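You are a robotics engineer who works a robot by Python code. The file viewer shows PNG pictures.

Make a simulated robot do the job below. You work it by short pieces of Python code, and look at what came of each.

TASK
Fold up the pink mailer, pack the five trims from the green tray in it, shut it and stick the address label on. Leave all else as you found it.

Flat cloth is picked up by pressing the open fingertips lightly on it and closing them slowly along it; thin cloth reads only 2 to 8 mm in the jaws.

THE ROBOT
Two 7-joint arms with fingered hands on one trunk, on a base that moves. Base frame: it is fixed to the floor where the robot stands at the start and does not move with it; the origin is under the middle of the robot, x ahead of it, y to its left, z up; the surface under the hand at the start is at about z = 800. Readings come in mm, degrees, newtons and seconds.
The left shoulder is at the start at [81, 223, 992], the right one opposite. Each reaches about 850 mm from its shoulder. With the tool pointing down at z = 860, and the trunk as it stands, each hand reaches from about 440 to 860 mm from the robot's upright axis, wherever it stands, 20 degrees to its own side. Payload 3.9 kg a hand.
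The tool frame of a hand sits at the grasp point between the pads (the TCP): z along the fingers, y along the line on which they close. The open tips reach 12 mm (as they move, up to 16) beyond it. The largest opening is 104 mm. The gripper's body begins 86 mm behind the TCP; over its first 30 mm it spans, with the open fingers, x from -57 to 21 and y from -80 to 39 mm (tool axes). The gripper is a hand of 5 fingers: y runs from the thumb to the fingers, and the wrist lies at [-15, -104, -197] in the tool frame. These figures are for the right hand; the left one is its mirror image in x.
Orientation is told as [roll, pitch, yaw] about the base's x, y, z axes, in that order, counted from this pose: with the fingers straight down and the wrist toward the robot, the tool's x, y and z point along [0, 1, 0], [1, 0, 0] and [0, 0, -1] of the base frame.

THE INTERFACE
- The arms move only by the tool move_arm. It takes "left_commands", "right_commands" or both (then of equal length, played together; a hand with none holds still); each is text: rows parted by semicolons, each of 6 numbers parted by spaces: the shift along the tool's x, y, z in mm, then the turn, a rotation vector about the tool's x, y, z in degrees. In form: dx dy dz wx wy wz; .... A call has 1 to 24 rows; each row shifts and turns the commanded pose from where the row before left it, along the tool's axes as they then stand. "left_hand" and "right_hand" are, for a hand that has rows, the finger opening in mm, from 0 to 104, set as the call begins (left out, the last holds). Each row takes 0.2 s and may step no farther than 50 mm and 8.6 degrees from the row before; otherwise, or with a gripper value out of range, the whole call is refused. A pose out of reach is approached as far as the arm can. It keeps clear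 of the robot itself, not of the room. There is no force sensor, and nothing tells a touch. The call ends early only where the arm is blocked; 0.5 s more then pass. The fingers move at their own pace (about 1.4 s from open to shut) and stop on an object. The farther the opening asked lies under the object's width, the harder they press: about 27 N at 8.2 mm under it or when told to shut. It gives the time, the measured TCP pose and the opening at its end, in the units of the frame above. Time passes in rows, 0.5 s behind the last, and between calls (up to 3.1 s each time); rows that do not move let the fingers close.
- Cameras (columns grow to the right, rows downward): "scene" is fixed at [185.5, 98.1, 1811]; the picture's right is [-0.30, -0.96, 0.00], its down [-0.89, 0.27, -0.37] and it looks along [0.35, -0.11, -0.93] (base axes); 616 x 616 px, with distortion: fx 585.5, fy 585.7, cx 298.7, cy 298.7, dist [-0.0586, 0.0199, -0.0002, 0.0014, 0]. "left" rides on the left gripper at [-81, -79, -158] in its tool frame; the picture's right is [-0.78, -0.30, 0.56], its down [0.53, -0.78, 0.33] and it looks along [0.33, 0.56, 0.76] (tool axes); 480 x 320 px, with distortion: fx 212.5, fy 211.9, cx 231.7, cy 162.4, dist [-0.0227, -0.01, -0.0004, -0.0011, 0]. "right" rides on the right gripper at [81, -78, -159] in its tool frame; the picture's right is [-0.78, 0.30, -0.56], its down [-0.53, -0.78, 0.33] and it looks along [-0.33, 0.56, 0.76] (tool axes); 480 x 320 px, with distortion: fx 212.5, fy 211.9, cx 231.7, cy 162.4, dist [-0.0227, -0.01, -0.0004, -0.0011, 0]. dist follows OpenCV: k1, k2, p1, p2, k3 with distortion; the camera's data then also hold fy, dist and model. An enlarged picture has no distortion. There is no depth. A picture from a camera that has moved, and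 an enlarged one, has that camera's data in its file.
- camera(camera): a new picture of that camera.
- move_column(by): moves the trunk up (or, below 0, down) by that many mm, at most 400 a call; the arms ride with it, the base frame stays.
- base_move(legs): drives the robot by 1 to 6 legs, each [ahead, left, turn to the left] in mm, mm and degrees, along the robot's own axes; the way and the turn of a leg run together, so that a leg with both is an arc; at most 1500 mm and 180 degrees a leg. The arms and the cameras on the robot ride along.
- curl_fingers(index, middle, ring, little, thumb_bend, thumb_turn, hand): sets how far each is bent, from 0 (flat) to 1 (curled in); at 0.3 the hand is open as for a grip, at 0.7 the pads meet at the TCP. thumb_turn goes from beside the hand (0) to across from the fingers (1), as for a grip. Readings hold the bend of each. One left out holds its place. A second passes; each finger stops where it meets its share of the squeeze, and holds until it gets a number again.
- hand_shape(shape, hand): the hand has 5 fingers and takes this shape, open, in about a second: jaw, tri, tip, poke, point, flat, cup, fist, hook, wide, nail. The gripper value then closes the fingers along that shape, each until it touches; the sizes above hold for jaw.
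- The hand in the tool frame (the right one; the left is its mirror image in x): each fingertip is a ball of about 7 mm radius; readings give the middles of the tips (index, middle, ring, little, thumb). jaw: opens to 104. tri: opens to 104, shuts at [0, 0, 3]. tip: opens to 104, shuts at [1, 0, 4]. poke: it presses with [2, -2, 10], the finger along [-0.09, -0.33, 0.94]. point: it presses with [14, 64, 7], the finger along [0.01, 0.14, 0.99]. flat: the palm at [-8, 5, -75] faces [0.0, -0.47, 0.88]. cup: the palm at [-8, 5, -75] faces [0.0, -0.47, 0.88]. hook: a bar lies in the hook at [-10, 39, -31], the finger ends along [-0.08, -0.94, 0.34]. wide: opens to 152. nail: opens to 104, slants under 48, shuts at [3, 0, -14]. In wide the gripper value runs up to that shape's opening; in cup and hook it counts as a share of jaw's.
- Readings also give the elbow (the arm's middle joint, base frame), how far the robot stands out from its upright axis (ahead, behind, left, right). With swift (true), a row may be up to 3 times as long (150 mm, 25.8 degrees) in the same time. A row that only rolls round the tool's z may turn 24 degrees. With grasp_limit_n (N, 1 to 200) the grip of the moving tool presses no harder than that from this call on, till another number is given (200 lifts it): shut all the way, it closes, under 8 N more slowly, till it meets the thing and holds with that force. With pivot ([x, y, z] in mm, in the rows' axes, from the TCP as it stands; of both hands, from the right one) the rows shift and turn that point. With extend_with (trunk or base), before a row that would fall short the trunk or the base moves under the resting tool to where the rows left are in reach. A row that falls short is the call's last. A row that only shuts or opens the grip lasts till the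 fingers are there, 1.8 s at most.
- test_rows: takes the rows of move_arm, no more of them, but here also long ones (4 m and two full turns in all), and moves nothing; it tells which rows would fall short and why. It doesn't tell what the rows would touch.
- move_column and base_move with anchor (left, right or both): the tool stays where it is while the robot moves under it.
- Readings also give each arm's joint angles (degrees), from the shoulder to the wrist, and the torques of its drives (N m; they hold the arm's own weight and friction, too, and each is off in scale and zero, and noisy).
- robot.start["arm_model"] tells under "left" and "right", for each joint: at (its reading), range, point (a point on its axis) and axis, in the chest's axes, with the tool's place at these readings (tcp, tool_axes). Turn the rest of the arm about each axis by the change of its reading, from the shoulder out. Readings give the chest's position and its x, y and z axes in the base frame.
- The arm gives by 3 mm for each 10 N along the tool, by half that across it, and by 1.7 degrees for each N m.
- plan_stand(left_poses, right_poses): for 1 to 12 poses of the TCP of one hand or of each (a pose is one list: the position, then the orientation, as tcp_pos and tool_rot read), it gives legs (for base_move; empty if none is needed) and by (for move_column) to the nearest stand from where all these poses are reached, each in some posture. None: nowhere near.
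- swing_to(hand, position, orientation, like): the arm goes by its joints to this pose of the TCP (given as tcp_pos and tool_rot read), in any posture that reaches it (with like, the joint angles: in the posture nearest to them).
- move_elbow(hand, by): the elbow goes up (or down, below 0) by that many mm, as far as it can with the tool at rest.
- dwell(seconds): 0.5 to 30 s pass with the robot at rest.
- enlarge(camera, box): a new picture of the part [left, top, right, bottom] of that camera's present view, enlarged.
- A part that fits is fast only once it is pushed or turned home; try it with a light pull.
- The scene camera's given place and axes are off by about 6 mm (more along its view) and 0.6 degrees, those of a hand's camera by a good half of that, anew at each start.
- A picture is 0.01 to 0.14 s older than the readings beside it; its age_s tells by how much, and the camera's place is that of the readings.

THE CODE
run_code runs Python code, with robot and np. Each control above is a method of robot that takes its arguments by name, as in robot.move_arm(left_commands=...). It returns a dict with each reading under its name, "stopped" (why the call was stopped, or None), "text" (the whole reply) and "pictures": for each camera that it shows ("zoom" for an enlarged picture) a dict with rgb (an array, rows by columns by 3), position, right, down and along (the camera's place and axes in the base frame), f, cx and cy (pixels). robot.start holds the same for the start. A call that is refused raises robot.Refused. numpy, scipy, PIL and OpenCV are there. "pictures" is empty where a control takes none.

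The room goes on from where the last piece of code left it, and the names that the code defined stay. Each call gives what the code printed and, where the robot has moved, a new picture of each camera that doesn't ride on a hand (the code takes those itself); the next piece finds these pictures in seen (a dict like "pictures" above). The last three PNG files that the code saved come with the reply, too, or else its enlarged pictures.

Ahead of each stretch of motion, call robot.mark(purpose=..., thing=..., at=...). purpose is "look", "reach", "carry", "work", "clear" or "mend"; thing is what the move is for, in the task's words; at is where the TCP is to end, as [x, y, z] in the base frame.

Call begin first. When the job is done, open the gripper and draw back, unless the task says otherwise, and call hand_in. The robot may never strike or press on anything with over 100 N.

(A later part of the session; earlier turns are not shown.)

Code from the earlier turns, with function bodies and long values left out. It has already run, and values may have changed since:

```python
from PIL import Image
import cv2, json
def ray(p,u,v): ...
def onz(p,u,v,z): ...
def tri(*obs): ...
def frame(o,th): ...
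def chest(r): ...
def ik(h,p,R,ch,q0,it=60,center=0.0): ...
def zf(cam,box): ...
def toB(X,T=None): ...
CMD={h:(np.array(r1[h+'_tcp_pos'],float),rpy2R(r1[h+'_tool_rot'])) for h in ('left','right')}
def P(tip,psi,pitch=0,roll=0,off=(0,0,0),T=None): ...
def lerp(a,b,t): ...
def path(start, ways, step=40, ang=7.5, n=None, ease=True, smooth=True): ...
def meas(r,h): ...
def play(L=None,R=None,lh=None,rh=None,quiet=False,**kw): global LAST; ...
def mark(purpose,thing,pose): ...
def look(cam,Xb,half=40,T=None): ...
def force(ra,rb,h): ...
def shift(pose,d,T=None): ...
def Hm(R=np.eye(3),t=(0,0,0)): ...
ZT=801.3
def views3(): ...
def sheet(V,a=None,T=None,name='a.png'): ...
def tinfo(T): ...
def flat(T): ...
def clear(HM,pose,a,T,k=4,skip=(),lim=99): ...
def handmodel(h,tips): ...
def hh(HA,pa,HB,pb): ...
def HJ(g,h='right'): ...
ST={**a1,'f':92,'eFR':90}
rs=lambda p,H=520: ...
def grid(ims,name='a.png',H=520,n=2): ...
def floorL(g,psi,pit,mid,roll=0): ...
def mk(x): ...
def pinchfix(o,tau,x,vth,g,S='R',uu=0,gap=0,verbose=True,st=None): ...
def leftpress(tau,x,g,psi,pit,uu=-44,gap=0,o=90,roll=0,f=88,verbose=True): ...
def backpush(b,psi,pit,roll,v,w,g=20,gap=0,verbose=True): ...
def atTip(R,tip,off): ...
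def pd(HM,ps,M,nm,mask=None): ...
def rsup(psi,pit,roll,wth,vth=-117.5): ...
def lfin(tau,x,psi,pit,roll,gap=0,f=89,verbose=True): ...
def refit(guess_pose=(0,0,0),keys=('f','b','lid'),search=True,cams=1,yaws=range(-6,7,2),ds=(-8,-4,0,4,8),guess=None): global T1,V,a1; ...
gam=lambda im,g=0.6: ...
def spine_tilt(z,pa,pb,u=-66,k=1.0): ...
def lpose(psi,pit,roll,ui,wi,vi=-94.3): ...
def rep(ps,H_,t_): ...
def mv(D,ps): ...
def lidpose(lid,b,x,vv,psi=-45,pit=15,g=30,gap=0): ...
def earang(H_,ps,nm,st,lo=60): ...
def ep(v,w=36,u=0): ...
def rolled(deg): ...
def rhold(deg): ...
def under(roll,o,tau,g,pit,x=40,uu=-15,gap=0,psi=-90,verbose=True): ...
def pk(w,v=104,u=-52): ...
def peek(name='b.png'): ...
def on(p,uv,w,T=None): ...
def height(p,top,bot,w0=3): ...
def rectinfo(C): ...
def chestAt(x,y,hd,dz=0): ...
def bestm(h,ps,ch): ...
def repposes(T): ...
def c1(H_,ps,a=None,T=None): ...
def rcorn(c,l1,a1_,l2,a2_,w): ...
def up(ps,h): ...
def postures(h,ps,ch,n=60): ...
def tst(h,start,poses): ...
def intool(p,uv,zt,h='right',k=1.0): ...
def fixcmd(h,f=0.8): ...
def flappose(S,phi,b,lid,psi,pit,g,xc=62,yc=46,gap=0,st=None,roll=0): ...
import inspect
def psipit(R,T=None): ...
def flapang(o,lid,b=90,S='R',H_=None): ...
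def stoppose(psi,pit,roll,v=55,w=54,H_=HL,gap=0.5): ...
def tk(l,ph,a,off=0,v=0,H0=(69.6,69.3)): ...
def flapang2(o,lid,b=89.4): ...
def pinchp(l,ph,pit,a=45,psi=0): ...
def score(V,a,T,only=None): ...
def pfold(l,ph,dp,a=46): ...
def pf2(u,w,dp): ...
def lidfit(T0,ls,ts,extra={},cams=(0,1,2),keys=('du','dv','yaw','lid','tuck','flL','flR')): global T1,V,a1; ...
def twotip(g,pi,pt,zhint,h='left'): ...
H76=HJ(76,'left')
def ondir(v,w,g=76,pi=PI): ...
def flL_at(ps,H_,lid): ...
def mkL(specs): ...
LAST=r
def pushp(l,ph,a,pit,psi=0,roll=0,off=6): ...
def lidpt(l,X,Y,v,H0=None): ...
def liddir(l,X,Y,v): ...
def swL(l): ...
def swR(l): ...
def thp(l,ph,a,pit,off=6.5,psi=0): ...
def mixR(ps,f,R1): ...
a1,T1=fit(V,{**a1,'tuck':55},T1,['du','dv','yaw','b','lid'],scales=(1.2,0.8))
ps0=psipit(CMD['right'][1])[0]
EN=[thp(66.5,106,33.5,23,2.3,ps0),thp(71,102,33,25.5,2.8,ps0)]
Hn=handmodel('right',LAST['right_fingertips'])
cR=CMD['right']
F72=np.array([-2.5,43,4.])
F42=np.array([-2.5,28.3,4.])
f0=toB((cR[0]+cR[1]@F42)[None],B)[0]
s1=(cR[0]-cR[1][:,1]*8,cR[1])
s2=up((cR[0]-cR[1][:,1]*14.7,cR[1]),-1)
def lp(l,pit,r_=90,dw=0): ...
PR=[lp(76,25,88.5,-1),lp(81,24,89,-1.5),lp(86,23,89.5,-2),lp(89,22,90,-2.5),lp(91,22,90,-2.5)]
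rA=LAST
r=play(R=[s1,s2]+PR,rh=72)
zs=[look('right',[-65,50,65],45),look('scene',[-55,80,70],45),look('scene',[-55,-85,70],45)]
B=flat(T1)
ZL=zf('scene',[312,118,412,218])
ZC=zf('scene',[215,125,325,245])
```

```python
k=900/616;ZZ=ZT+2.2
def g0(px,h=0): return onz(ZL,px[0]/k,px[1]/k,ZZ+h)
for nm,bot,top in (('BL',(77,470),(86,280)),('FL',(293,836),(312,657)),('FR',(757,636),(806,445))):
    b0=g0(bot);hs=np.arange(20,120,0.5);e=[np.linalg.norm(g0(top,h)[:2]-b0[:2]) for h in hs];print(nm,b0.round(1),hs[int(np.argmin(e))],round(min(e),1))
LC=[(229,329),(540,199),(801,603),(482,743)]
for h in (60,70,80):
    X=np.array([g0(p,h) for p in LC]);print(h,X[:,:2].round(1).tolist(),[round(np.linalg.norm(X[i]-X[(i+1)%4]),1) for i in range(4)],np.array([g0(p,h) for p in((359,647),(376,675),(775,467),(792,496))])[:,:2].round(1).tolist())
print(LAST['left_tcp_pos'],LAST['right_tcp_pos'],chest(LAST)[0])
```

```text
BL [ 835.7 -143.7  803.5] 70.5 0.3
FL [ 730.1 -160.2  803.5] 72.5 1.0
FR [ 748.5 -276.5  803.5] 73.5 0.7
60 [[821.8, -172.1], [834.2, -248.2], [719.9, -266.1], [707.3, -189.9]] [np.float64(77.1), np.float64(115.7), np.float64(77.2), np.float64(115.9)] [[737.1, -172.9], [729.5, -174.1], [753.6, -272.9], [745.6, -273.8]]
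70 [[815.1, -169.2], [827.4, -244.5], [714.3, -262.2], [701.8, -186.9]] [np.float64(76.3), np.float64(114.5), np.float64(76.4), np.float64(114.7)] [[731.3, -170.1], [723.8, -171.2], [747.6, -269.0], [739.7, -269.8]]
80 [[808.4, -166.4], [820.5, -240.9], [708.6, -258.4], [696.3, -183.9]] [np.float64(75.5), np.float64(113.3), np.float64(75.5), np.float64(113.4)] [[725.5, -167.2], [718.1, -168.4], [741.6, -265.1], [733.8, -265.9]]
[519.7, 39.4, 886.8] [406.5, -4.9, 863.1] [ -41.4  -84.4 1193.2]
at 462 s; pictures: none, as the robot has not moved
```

```python
X=np.array([g0(p,73) for p in LC]);near=(X[2]+X[3])/2;far=(X[0]+X[1])/2;yawL=np.degrees(np.arctan2(*(far-near)[1::-1]));print(near,yawL)
LB=frame([near[0],near[1],ZT],yawL)   # label frame: origin under the near end
GL=P((9,4,74),0,52,T=LB);PREL=P((-38,4,80),0,52,T=LB)
cR=CMD['right'];cL=CMD['left']
Rp=path(cR,[shift(cR,(-4,0,42)),P((-25,-120,135),4,34),P((-85,20,112),0,48,T=LB),PREL],step=40,ang=7)
WAIT=P((25,130,140),-70,18)
Lp=path(cL,[shift(cL,(8,6,38)),lerp(shift(cL,(8,40,55)),WAIT,0.45),WAIT],n=len(Rp))
H34=HJ(34,'right')
for l_,r_ in zip(Lp,Rp): print(toB(l_[0][None],B)[0].round(),c1(H76,l_),'|',toB(r_[0][None],B)[0].round(),c1(HJ(72),r_),c1(H34,r_),hh(H76,l_,HJ(72),r_))
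print(len(Rp),tst('left',cL,Lp),tst('right',cR,Rp+[GL,shift(GL,(-25,0,40),LB)]))
```

```text
[ 706.4 -223.5  876.5] 8.880356653257898
[ 61.  55. 113.] (11.9, 'mid3', 'b') | [-60.   6.  83.] (22.8, 'mid3', 'lid') (6.7, 'th3', 'f') (63.5, 'th3', 'idx2')
[ 61.  66. 128.] (24.5, 'mid3', 'b') | [-55. -19. 109.] (24.4, 'th3', 'f') (20.5, 'th3', 'f') (89.5, 'th3', 'idx2')
[ 57.  77. 132.] (29.9, 'mid3', 'b') | [-44. -54. 118.] (22.2, 'th3', 'f') (27.5, 'th3', 'f') (124.2, 'idx3', 'idx3')
[ 53.  88. 135.] (36.0, 'mid3', 'b') | [-34. -90. 127.] (26.0, 'th3', 'f') (36.0, 'th3', 'iR') (151.8, 'idx3', 'idx3')
[ 49.  99. 139.] (42.7, 'mid3', 'b') | [ -15. -123.  133.] (32.6, 'th3', 'oR') (41.9, 'th3', 'oR') (178.5, 'idx2', 'idx3')
[ 45. 109. 141.] (48.9, 'mid3', 'b') | [  18. -142.  129.] (40.2, 'th3', 'oR') (47.4, 'th3', 'oR') (191.2, 'idx2', 'idx3')
[ 42. 113. 141.] (53.1, 'mid3', 'b') | [  52. -159.  125.] (51.8, 'th3', 'oR') (56.6, 'th3', 'oR') (206.5, 'idx2', 'idx2')
[ 38. 117. 141.] (57.6, 'mid3', 'b') | [  86. -176.  120.] (66.3, 'th3', 'oR') (69.1, 'th3', 'oR') (223.1, 'idx2', 'cam')
[ 34. 121. 141.] (62.4, 'mid3', 'b') | [ 120. -194.  116.] (83.2, 'th3', 'oR') (84.4, 'cam', 'oR') (215.6, 'idx2', 'cam')
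[ 30. 125. 140.] (67.5, 'mid3', 'lid') | [ 155. -209.  108.] (74.1, 'cam', 'oR') (74.1, 'cam', 'oR') (215.9, 'idx2', 'cam')
[ 27. 128. 140.] (72.1, 'mid3', 'iL') | [ 187. -216.   88.] (54.8, 'cam', 'oR') (54.8, 'cam', 'oR') (218.6, 'idx2', 'cam')
[ 25. 130. 140.] (73.7, 'mid3', 'iL') | [ 200. -218.   80.] (48.1, 'cam', 'oR') (48.1, 'cam', 'oR') (222.6, 'idx2', 'cam')
12 every row is in reach every row is in reach
at 462 s; pictures: scene
```

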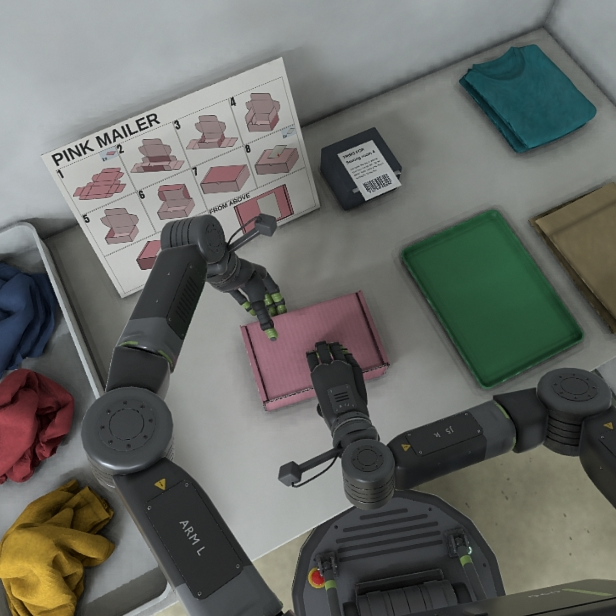

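```python
mark('clear','lid of the mailer',Rp[1])
r=play(L=Lp[:2],R=Rp[:2])
lidfit(B@Hm(t=(0,0,2.2)),range(70,95,2),(86,90,94),keys=('du','dv','yaw','b','lid'))
zs=[look('right',[-65,50,65],45),look('scene',[-55,80,70],45),look('left',[-40,-80,70],50)]
grid([z['rgb'] for z in zs],'g3.png',440,3)
```

```text
t 463.2 stopped None
  left tcpB [ 58.7  62.3 127.7] err [-1.9 -3.2 -0.6] [-0.  -0.2  0.1] gap 75.6 idx [ 86.1  40.2 100. ] mid [89.  54.8 92.4] thb [ 24.2  78.4 153.8] 
    q [90.3, 37.1, -101.5, 59.8, 119.2, -76.1, 16.8] tq [18.15, 0.21, 6.48, -2.03, 0.64, -0.14, -0.13]
  right tcpB [-58.4 -18.8 110.2] err [-3.4 -0.3  1.5] [-0.3 -0.1 -0.2] gap 72.6 idx [-16.7 -13.8 124.3] mid [-17.7 -33.  124.3] thb [-96.8 -17.1  89.9] 
    q [58.5, 2.4, -89.6, 108.0, -4.5, -100.0, 85.4] tq [13.86, -4.08, 5.96, 3.6, -1.16, 0.14, -0.03]
[(1125, 92, 94), (1124, 92, 90), (1123, 92, 86), (1083, 90, 86)]
{'du': 1.2, 'dv': -0.4, 'yaw': 0.1, 'b': 92.2, 'lid': 90.6} inl 0.63
pose in B [ 1.2 -0.4  2.2] [0.  0.  0.1]
at 463 s; pictures: scene, a.png, g3.png
```

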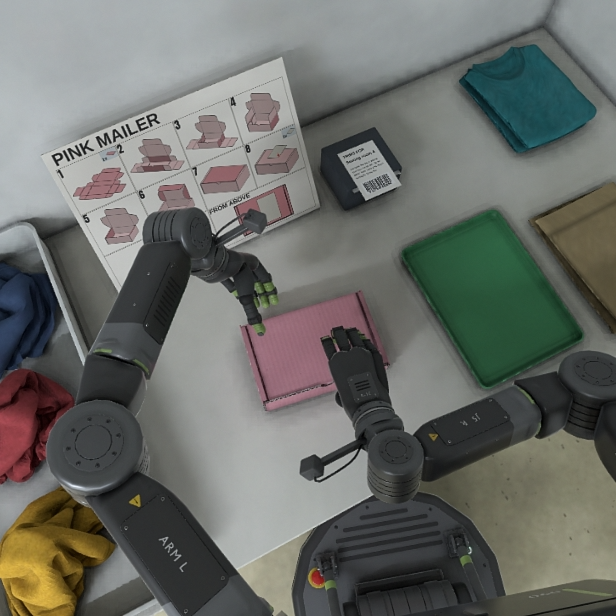

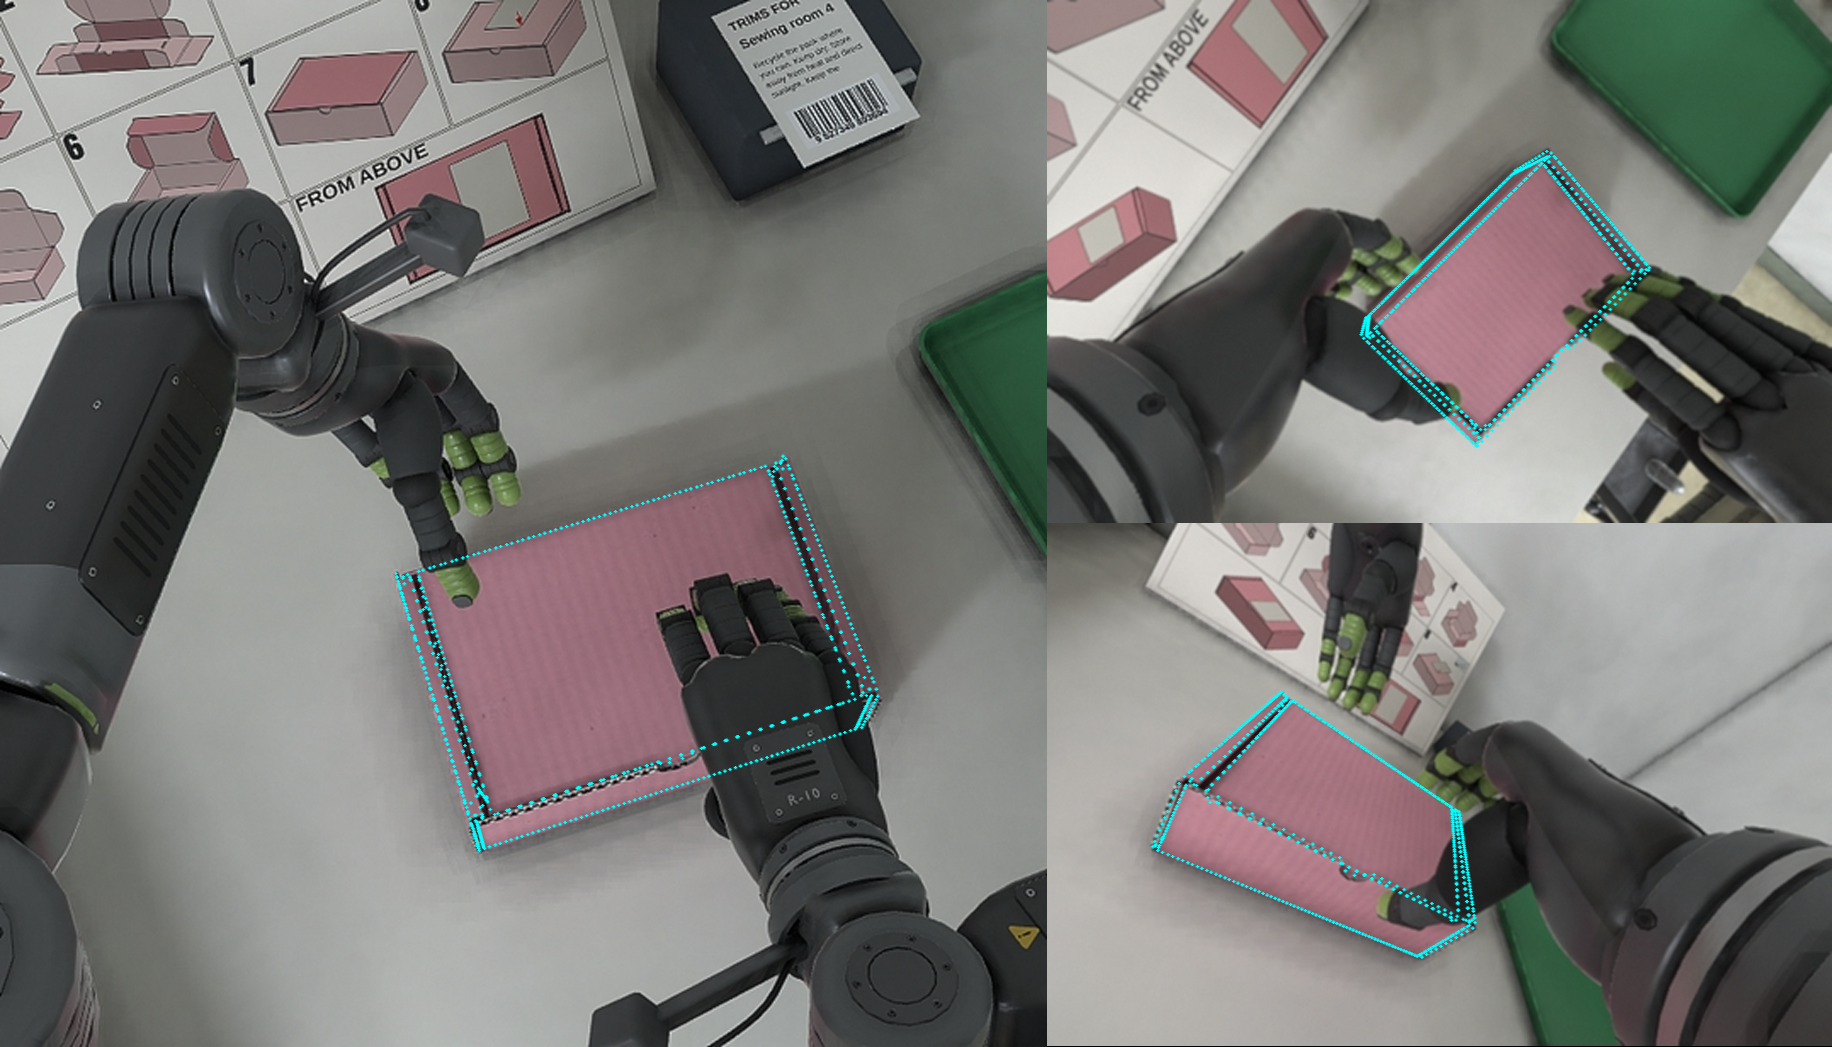

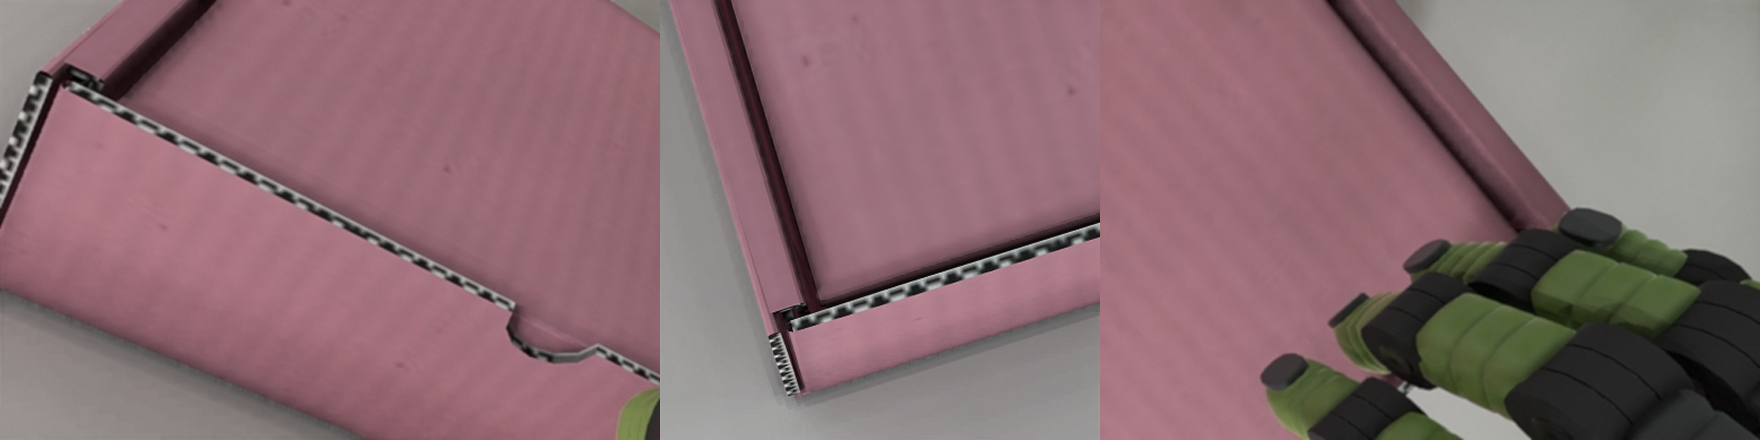

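```python
mark('reach','address label',GL)
r=play(L=Lp[2:],R=Rp[2:],lh=20,rh=36)
print(r['right_fingertips'])
ZR=look('right',[40,0,73],75,LB);ZS=look('scene',[40,0,73],75,LB);ZLf=look('left',[40,0,73],75,LB)
Image.fromarray(np.hstack([rs(ZR['rgb'],640),rs(ZS['rgb'],640)])).save('g4.png');print(ZR['rgb'].shape,ZLf['rgb'].shape)
V=views3();sheet(V)
```

```text
t 466.4 stopped None
  left tcpB [ 23.8 130.6 137.6] err [-1.2  0.6 -2.4] [-0.2  0.   0.1] gap 20.0 idx [ 23.2 112.  139.6] mid [ 39.8 118.  139.2] thb [ 18.2 145.7 129.1] 
    q [73.6, 71.8, -84.4, 96.5, 130.9, -40.8, -62.7] tq [11.67, 3.47, 7.75, -0.37, 0.67, 0.31, -0.04]
  right tcpB [ 199.7 -218.9   78.5] err [-0.1 -0.5 -1.5] [-0.3  0.1 -0.1] gap 34.6 idx [ 216.6 -210.6   96.1] mid [ 220.1 -227.3   95.8] thb [ 185.9 -220.6   56.4] 
    q [59.4, 19.9, -85.0, 63.6, -52.6, -34.3, 122.6] tq [19.8, -0.62, 5.96, 2.66, -0.51, -0.58, -0.04]
[[5.8, 24.9, 3.2], [-11.2, 25.3, 4.3], [-26.6, 25.6, 0.0], [-42.0, 27.9, -12.0], [0.3, -26.0, 2.7]]
(320, 480, 3) (320, 480, 3)
at 466 s; pictures: scene, g4.png, a.png
```

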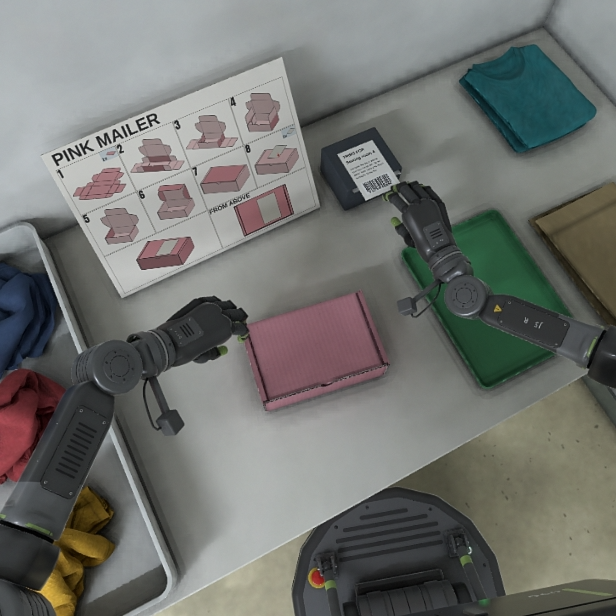

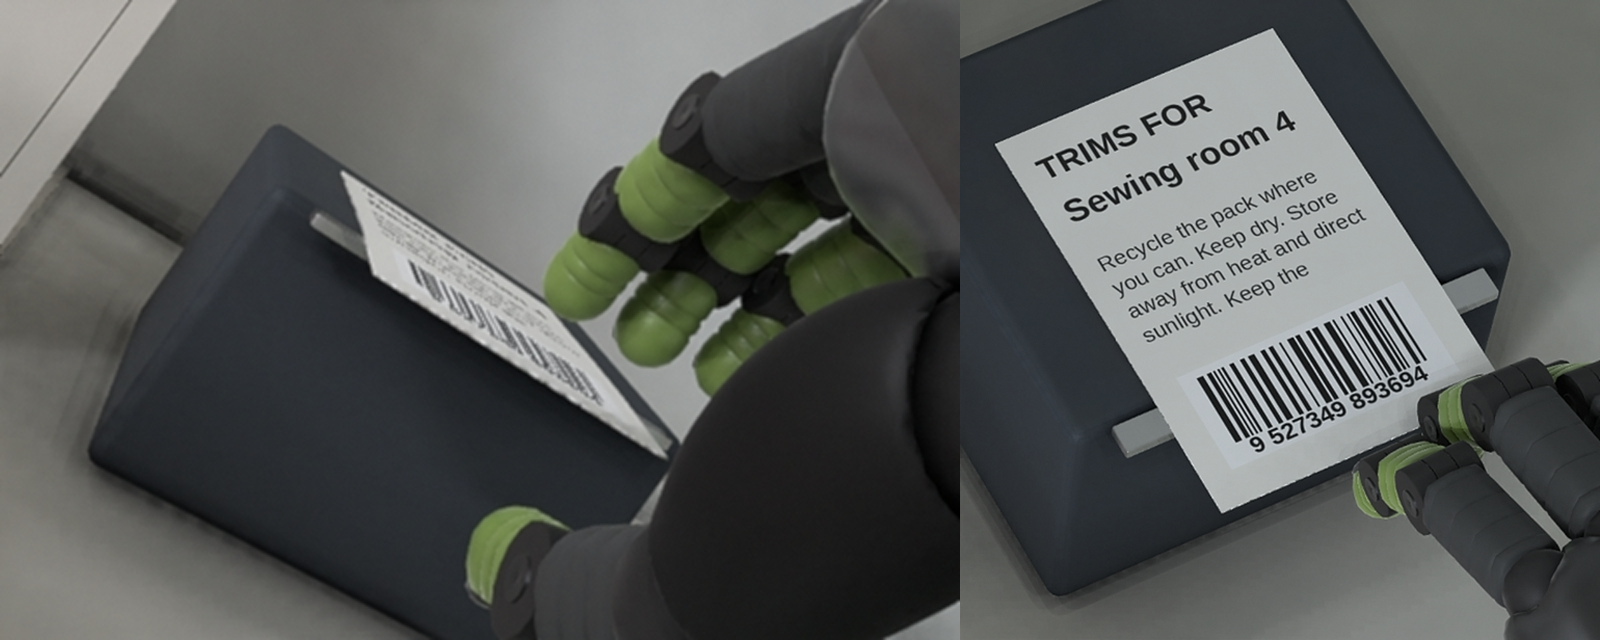

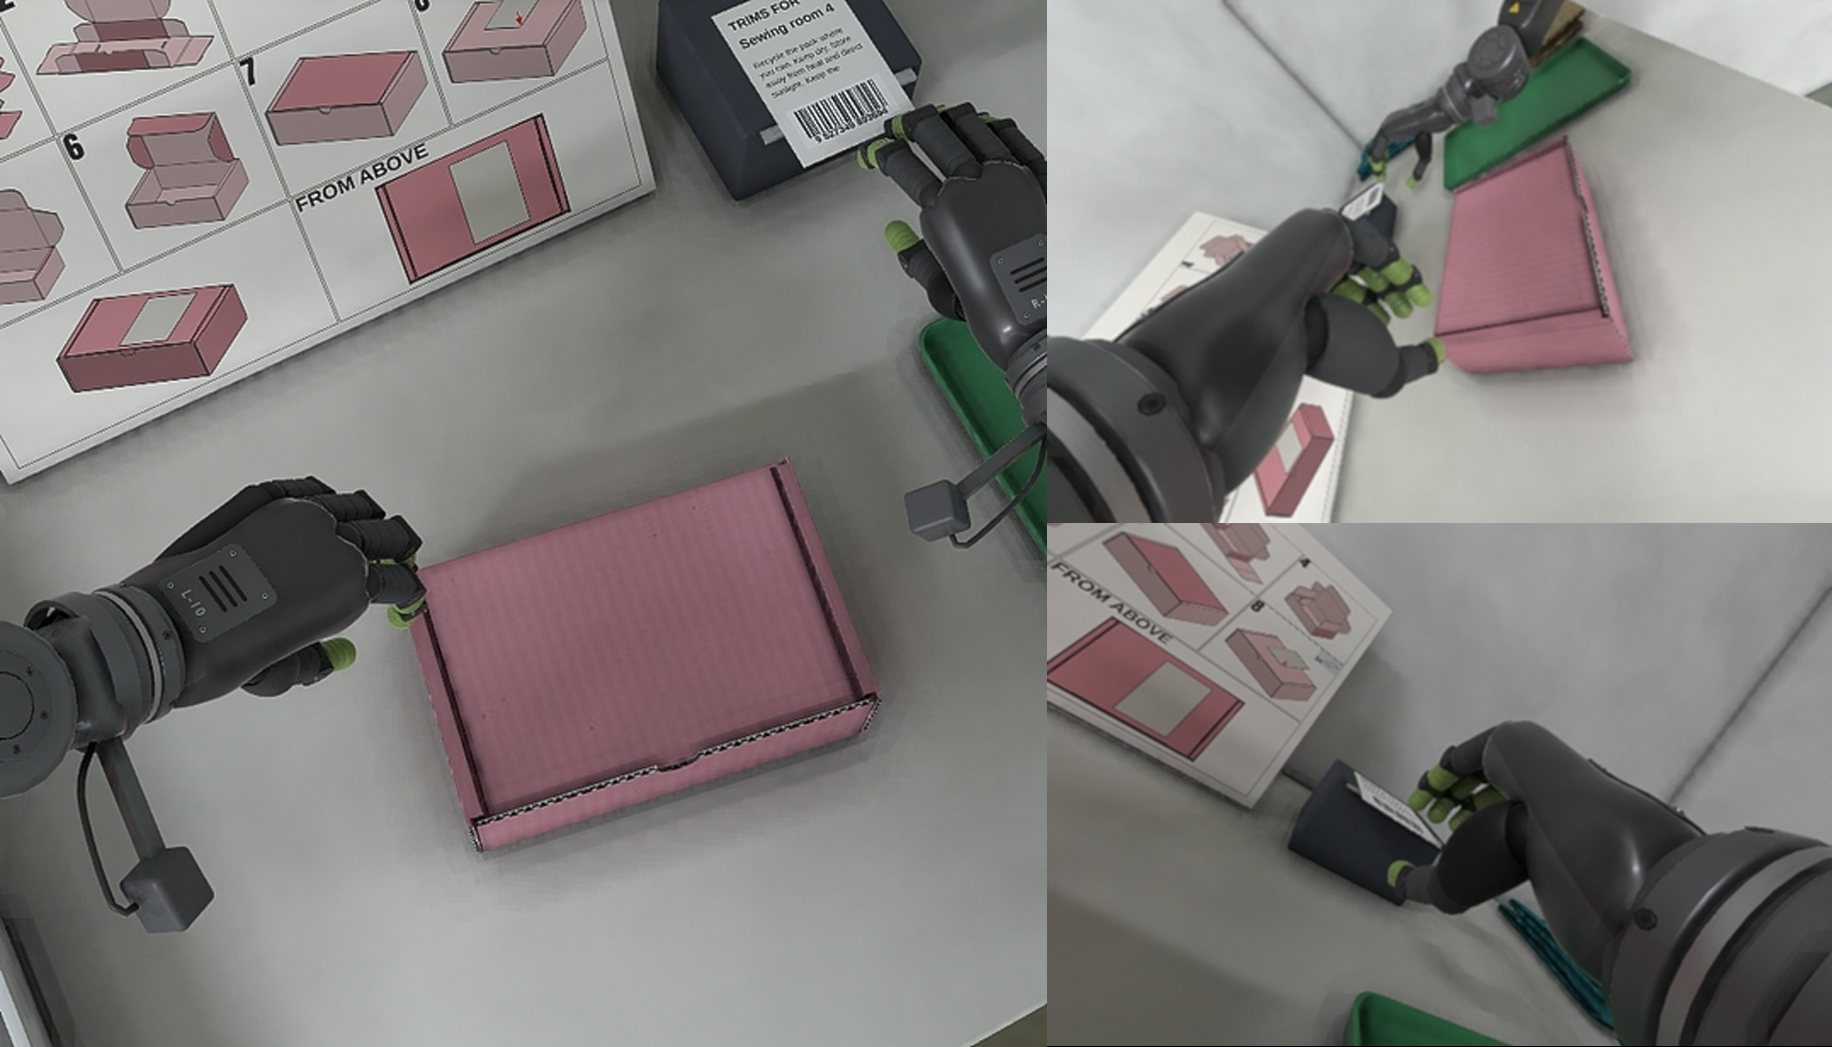

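```python
for nm,a_,b_ in (('NL',(373,275),(482,743)),('NR',(666,458),(801,603)),('FL',(341,170),(229,329)),('barL front',(311,222),(376,675)),('body FL bottom',(92,462),(293,836))):
    X,e=tri((ZR,a_[0]/2,a_[1]/2),(ZL,b_[0]/k,b_[1]/k));print(nm,toB(X[None],LB)[0].round(1),e)
ZC=zf('scene',[228,176,302,250]);ZC2=zf('right',[-0,45,140,150]) 
Image.fromarray(np.hstack([rs(ZC['rgb'],924),rs(ZC2['rgb'],640) if False else np.pad(rs(ZC2['rgb'],640),((0,284),(0,0),(0,0)))])).save('g4.png');print(ZC2['rgb'].shape)
```

```text
NL [-0.1 37.3 74.7] [0.5, 0.5]
NR [  0.2 -38.3  75.3] [0.3, 0.3]
FL [113.4  38.   76.2] [0.3, 0.3]
barL front [25.  49.  72.9] [0.2, 0.2]
body FL bottom [34.1 57.3  1. ] [1.2, 1.2]
(320, 480, 3)
at 466 s; pictures: g4.png
```

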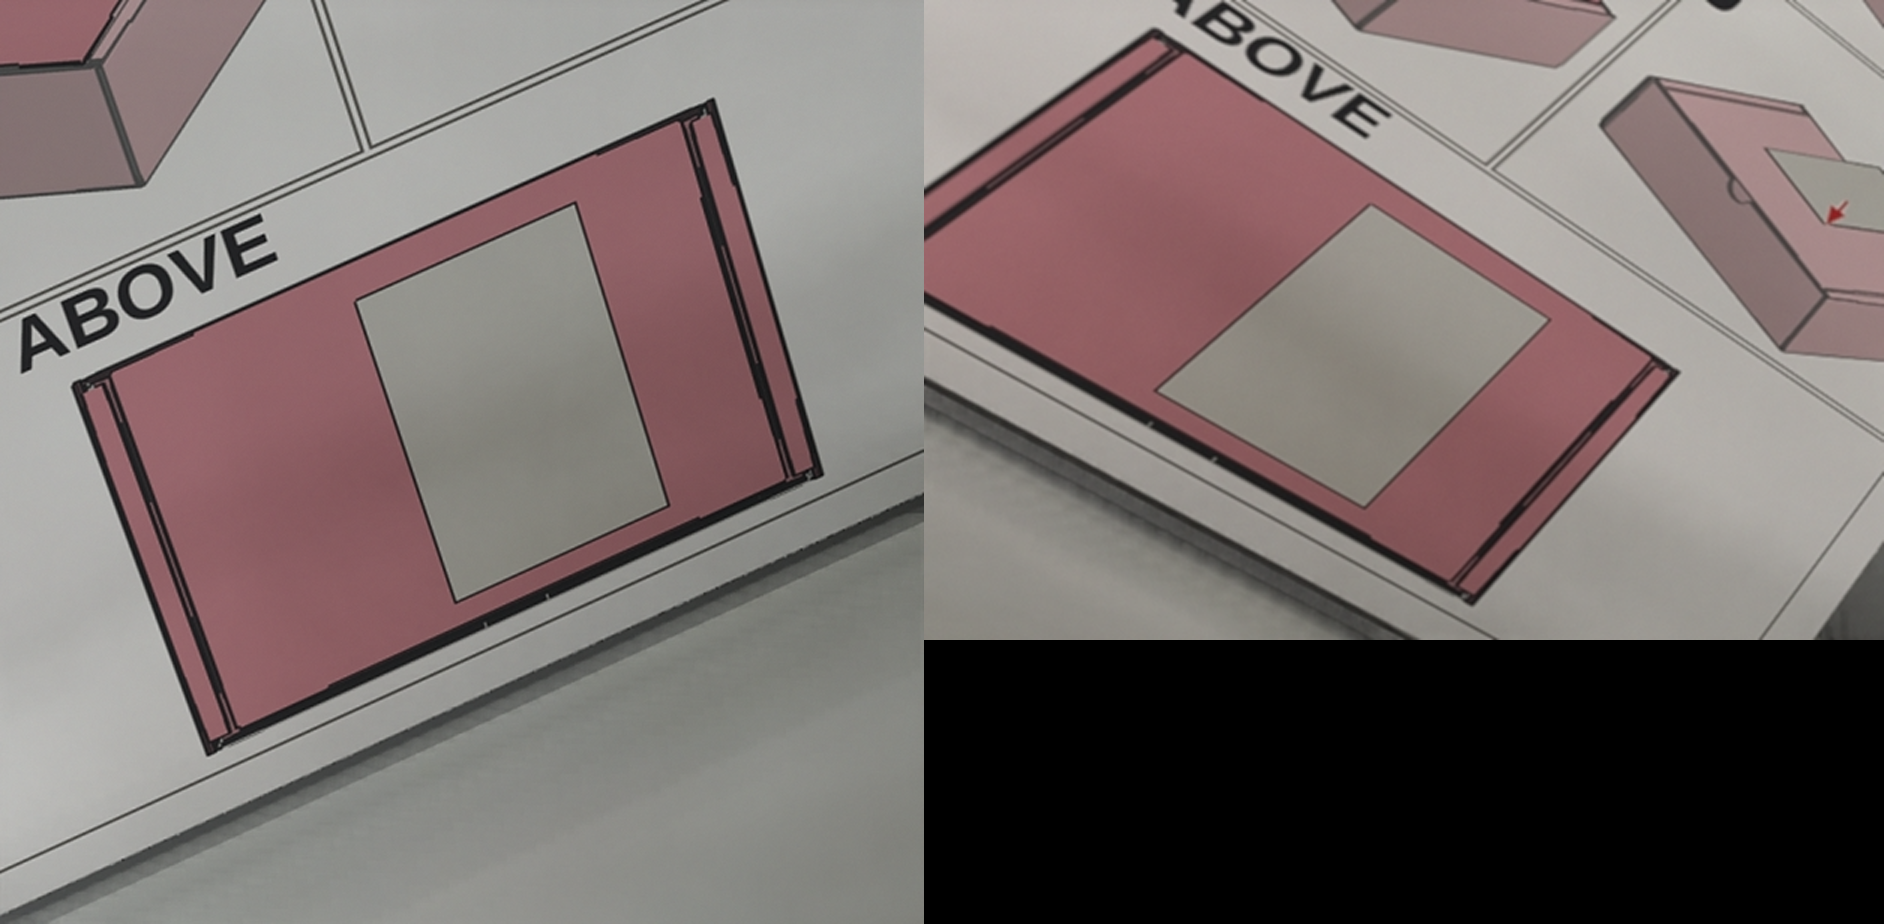

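```python
src=np.float32([(73,384),(713,100),(822,474),(208,755)]);dst=np.float32([(70.5,109.3),(70.5,-109.3),(-70.5,-109.3),(-70.5,109.3)])
Hh=cv2.getPerspectiveTransform(src,dst)
Q=cv2.perspectiveTransform(np.float32([[(356,302),(576,203),(669,505),(456,603),(486,625),(548,597)]]),Hh)[0];print(Q.round(1),Q[:4].mean(0))
```

```text
[[ 56.6  18.1]
 [ 56.9 -57.8]
 [-57.1 -57.8]
 [-57.4  18.1]
 [-69.6  11.1]
 [-69.7 -10.9]] [ -0.3 -19.9]
at 466 s; pictures: none, as the robot has not moved
```

```python
GL=P((13,1.5,75.6),0,58,T=LB);H36=HJ(36)
Rp=path(CMD['right'],[shift(GL,(-22,0,0.5),LB),GL],step=16,ang=4)
q,e,m,pts=ik('right',*GL,chest(LAST),LAST['right_joint angles']);print(m,toB(pts[3][None],LB),toB(H36[0]@GL[1].T+GL[0],LB)[[i for i,n in enumerate(H36[2]) if n=='wrist']].round(),c1(H36,GL))
for ps in Rp:
    X=toB(H36[0]@ps[1].T+ps[0],LB);k_=X[:,0]+H36[1]>0;print(toB(ps[0][None],LB)[0].round(),[(H36[2][i],X[i].round().tolist()) for i in np.where(k_)[0] if abs(X[i,2]-73.5)<H36[1][i]+5])
t_=tst('right',CMD['right'],Rp);print(t_)
if t_.startswith('every'):
    r=play(R=Rp)
    ZR=look('right',[20,0,73],55,LB);ZS=look('scene',[30,0,73],75,LB)
    Image.fromarray(np.hstack([rs(ZR['rgb'],640),rs(ZS['rgb'],640)])).save('g4.png')
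    mr=meas(r,'right');print(toB(np.array(r['right_fingertips'])@mr[1].T+mr[0],LB).round(1))
```

```text
17.67255668390905 [[-478.2  -65.1  222.6]] [[-178.  -14.   95.]
 [-184.  -13.   94.]
 [-190.  -14.   94.]
 [-197.  -13.   93.]
 [-203.  -13.   92.]
 [-209.  -14.   92.]] (31.0, 'cam', 'oR')
[-30.   3.  79.] []
[-18.   2.  77.] []
[-5.  2. 76.] []
[ 8.  1. 76.] []
[13.  1. 76.] []
every row is in reach
t 467.9 stopped None
  right tcpB [ 250.2 -214.1   75.8] err [-0.5 -0.4  0.2] [-0.1 -0.   0.1] gap 34.6 idx [ 265.1 -206.1   95.2] mid [ 268.6 -222.8   95. ] thb [ 238.8 -215.5   52.3] 
    q [61.2, 7.0, -87.2, 36.6, -78.1, -33.6, 152.6] tq [20.31, -1.78, 3.84, 2.0, -0.41, -1.2, 0.05]
[[ 28.4   7.   95.2]
 [ 29.5 -10.   95. ]
 [ 26.1 -25.4  97.6]
 [ 17.1 -40.8 105.9]
 [  1.    1.4  52.3]]
at 468 s; pictures: scene, g4.png
```

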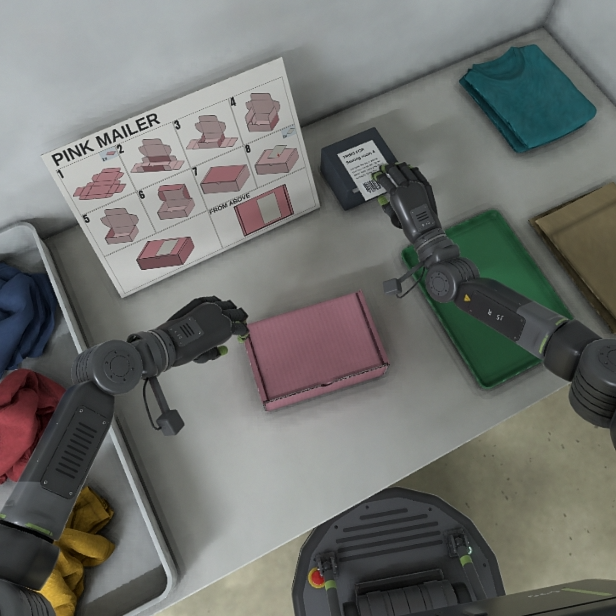

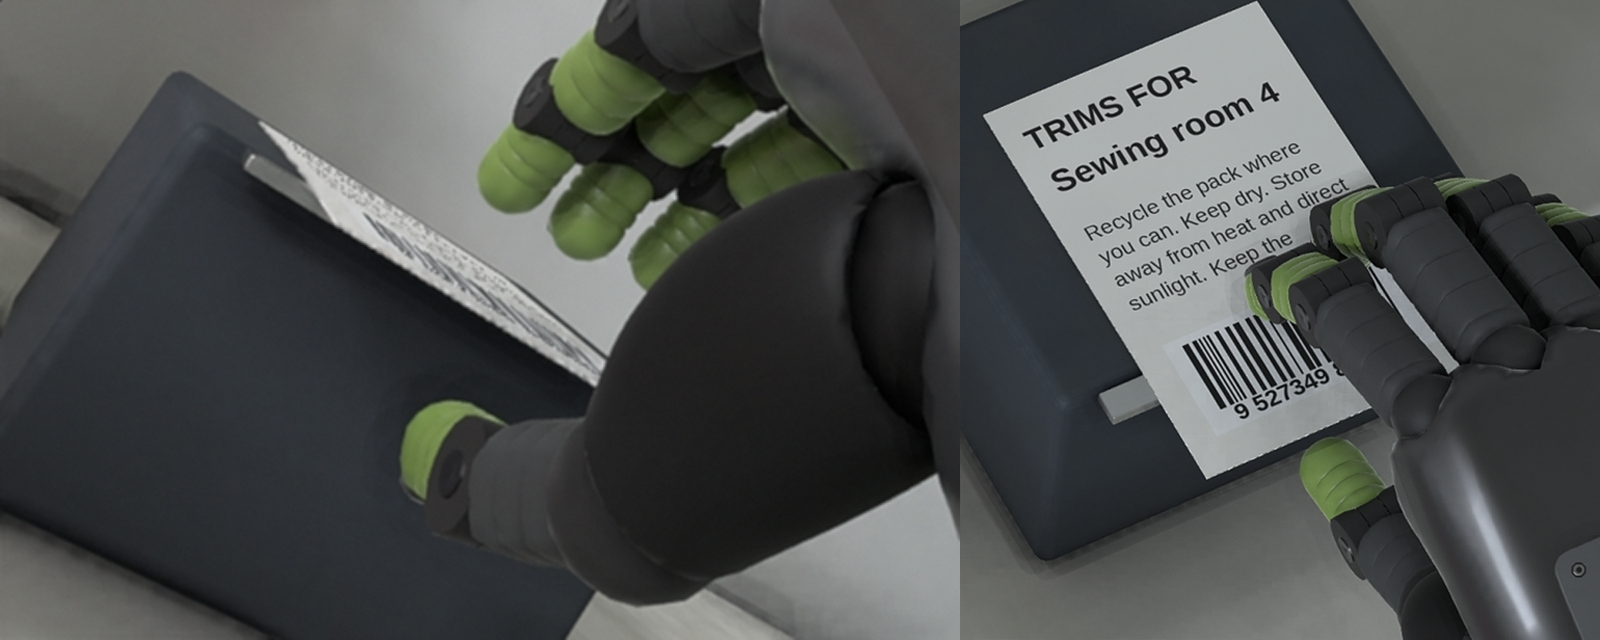

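```python
rA=LAST
r=play(R=[GL]*2,rh=0,grasp_limit_n=15)
print(r['right_fingertips'],force(rA,r,'right'))
def labpics(c=(40,0,73),T=None,name='g4.png',half=75):
    global ZR,ZS,ZLf
    T=LB if T is None else T
    ZR=look('right',c,half*0.8,T);ZS=look('scene',c,half,T);ZLf=look('left',c,half*0.8,T)
    Image.fromarray(np.vstack([np.hstack([rs(ZR['rgb'],640),rs(ZS['rgb'],640)]),np.pad(rs(ZLf['rgb'],640),((0,0),(0,640),(0,0)))])).save(name)
labpics()
```

```text
t 469.9 stopped None
  right tcpB [ 250.  -213.4   78.4] err [-0.7  0.3  2.8] [-0.2 -0.4  0. ] gap 0.9 idx [ 255.2 -205.6   79.8] mid [ 257.4 -222.3   81.4] thb [ 247.5 -211.9   71.7] 
    q [61.3, 6.9, -87.2, 36.5, -78.3, -33.9, 152.7] tq [16.51, -1.0, 2.34, 0.99, 0.07, 0.12, 0.13]
[[7.0, 4.5, 4.5], [-9.8, 5.7, 3.6], [-27.5, 2.9, 1.3], [-42.4, 2.6, -11.5], [1.9, -6.9, 1.6]] [-4.1 -0.3  7.1]
at 470 s; pictures: scene, g4.png
```

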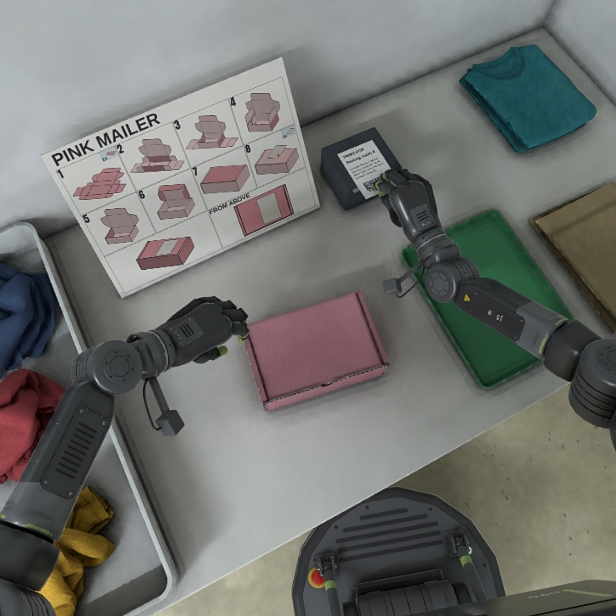

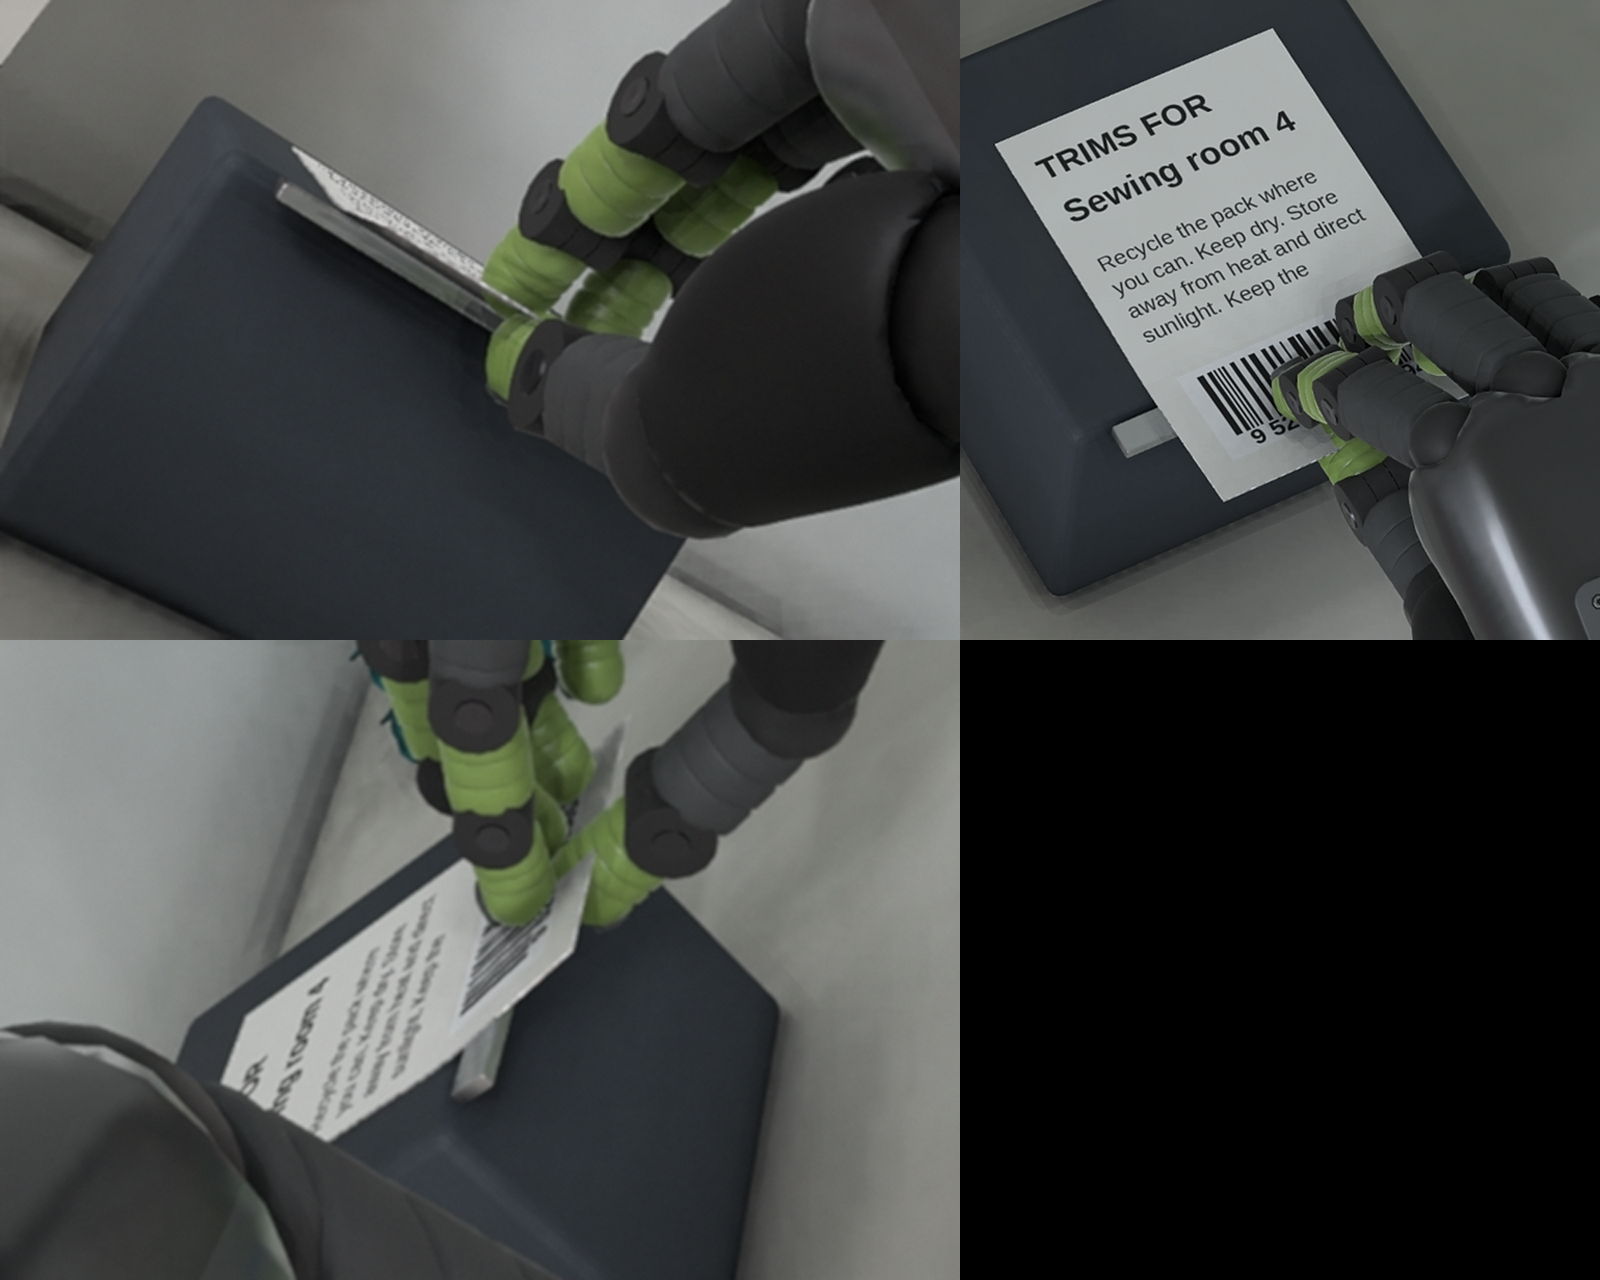

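```python
mark('work','address label',shift(GL,(28,0,75),LB))
PE=[shift(GL,d,LB) for d in ((1,0,6),(4,0,15),(8,0,25),(11,0,32))]
print(tst('right',CMD['right'],PE+[shift(GL,(20,0,55),LB),shift(GL,(30,0,78),LB)]))
r=play(R=PE)
print(r['right_fingertips'],force(rA,r,'right'))
labpics((50,0,85))
```

```text
every row is in reach
t 471.9 stopped None
  right tcpB [ 258.  -213.2  106.3] err [-3.5 -1.1 -1.3] [-0.2 -0.  -0. ] gap 0.5 idx [ 262.4 -207.7  108.4] mid [ 263.9 -222.2  108.3] thb [ 256.3 -213.9  100.6] 
    q [62.9, 8.8, -84.1, 41.3, -73.4, -30.9, 145.5] tq [20.65, -0.72, 4.75, 2.72, -0.28, -1.13, -0.02]
[[4.9, 4.5, 3.2], [-9.7, 4.1, 2.8], [-26.9, -0.6, -1.4], [-42.4, 2.6, -11.5], [-0.4, -5.8, 1.5]] [ 1.5  0.4 -0.6]
at 472 s; pictures: scene, g4.png
```

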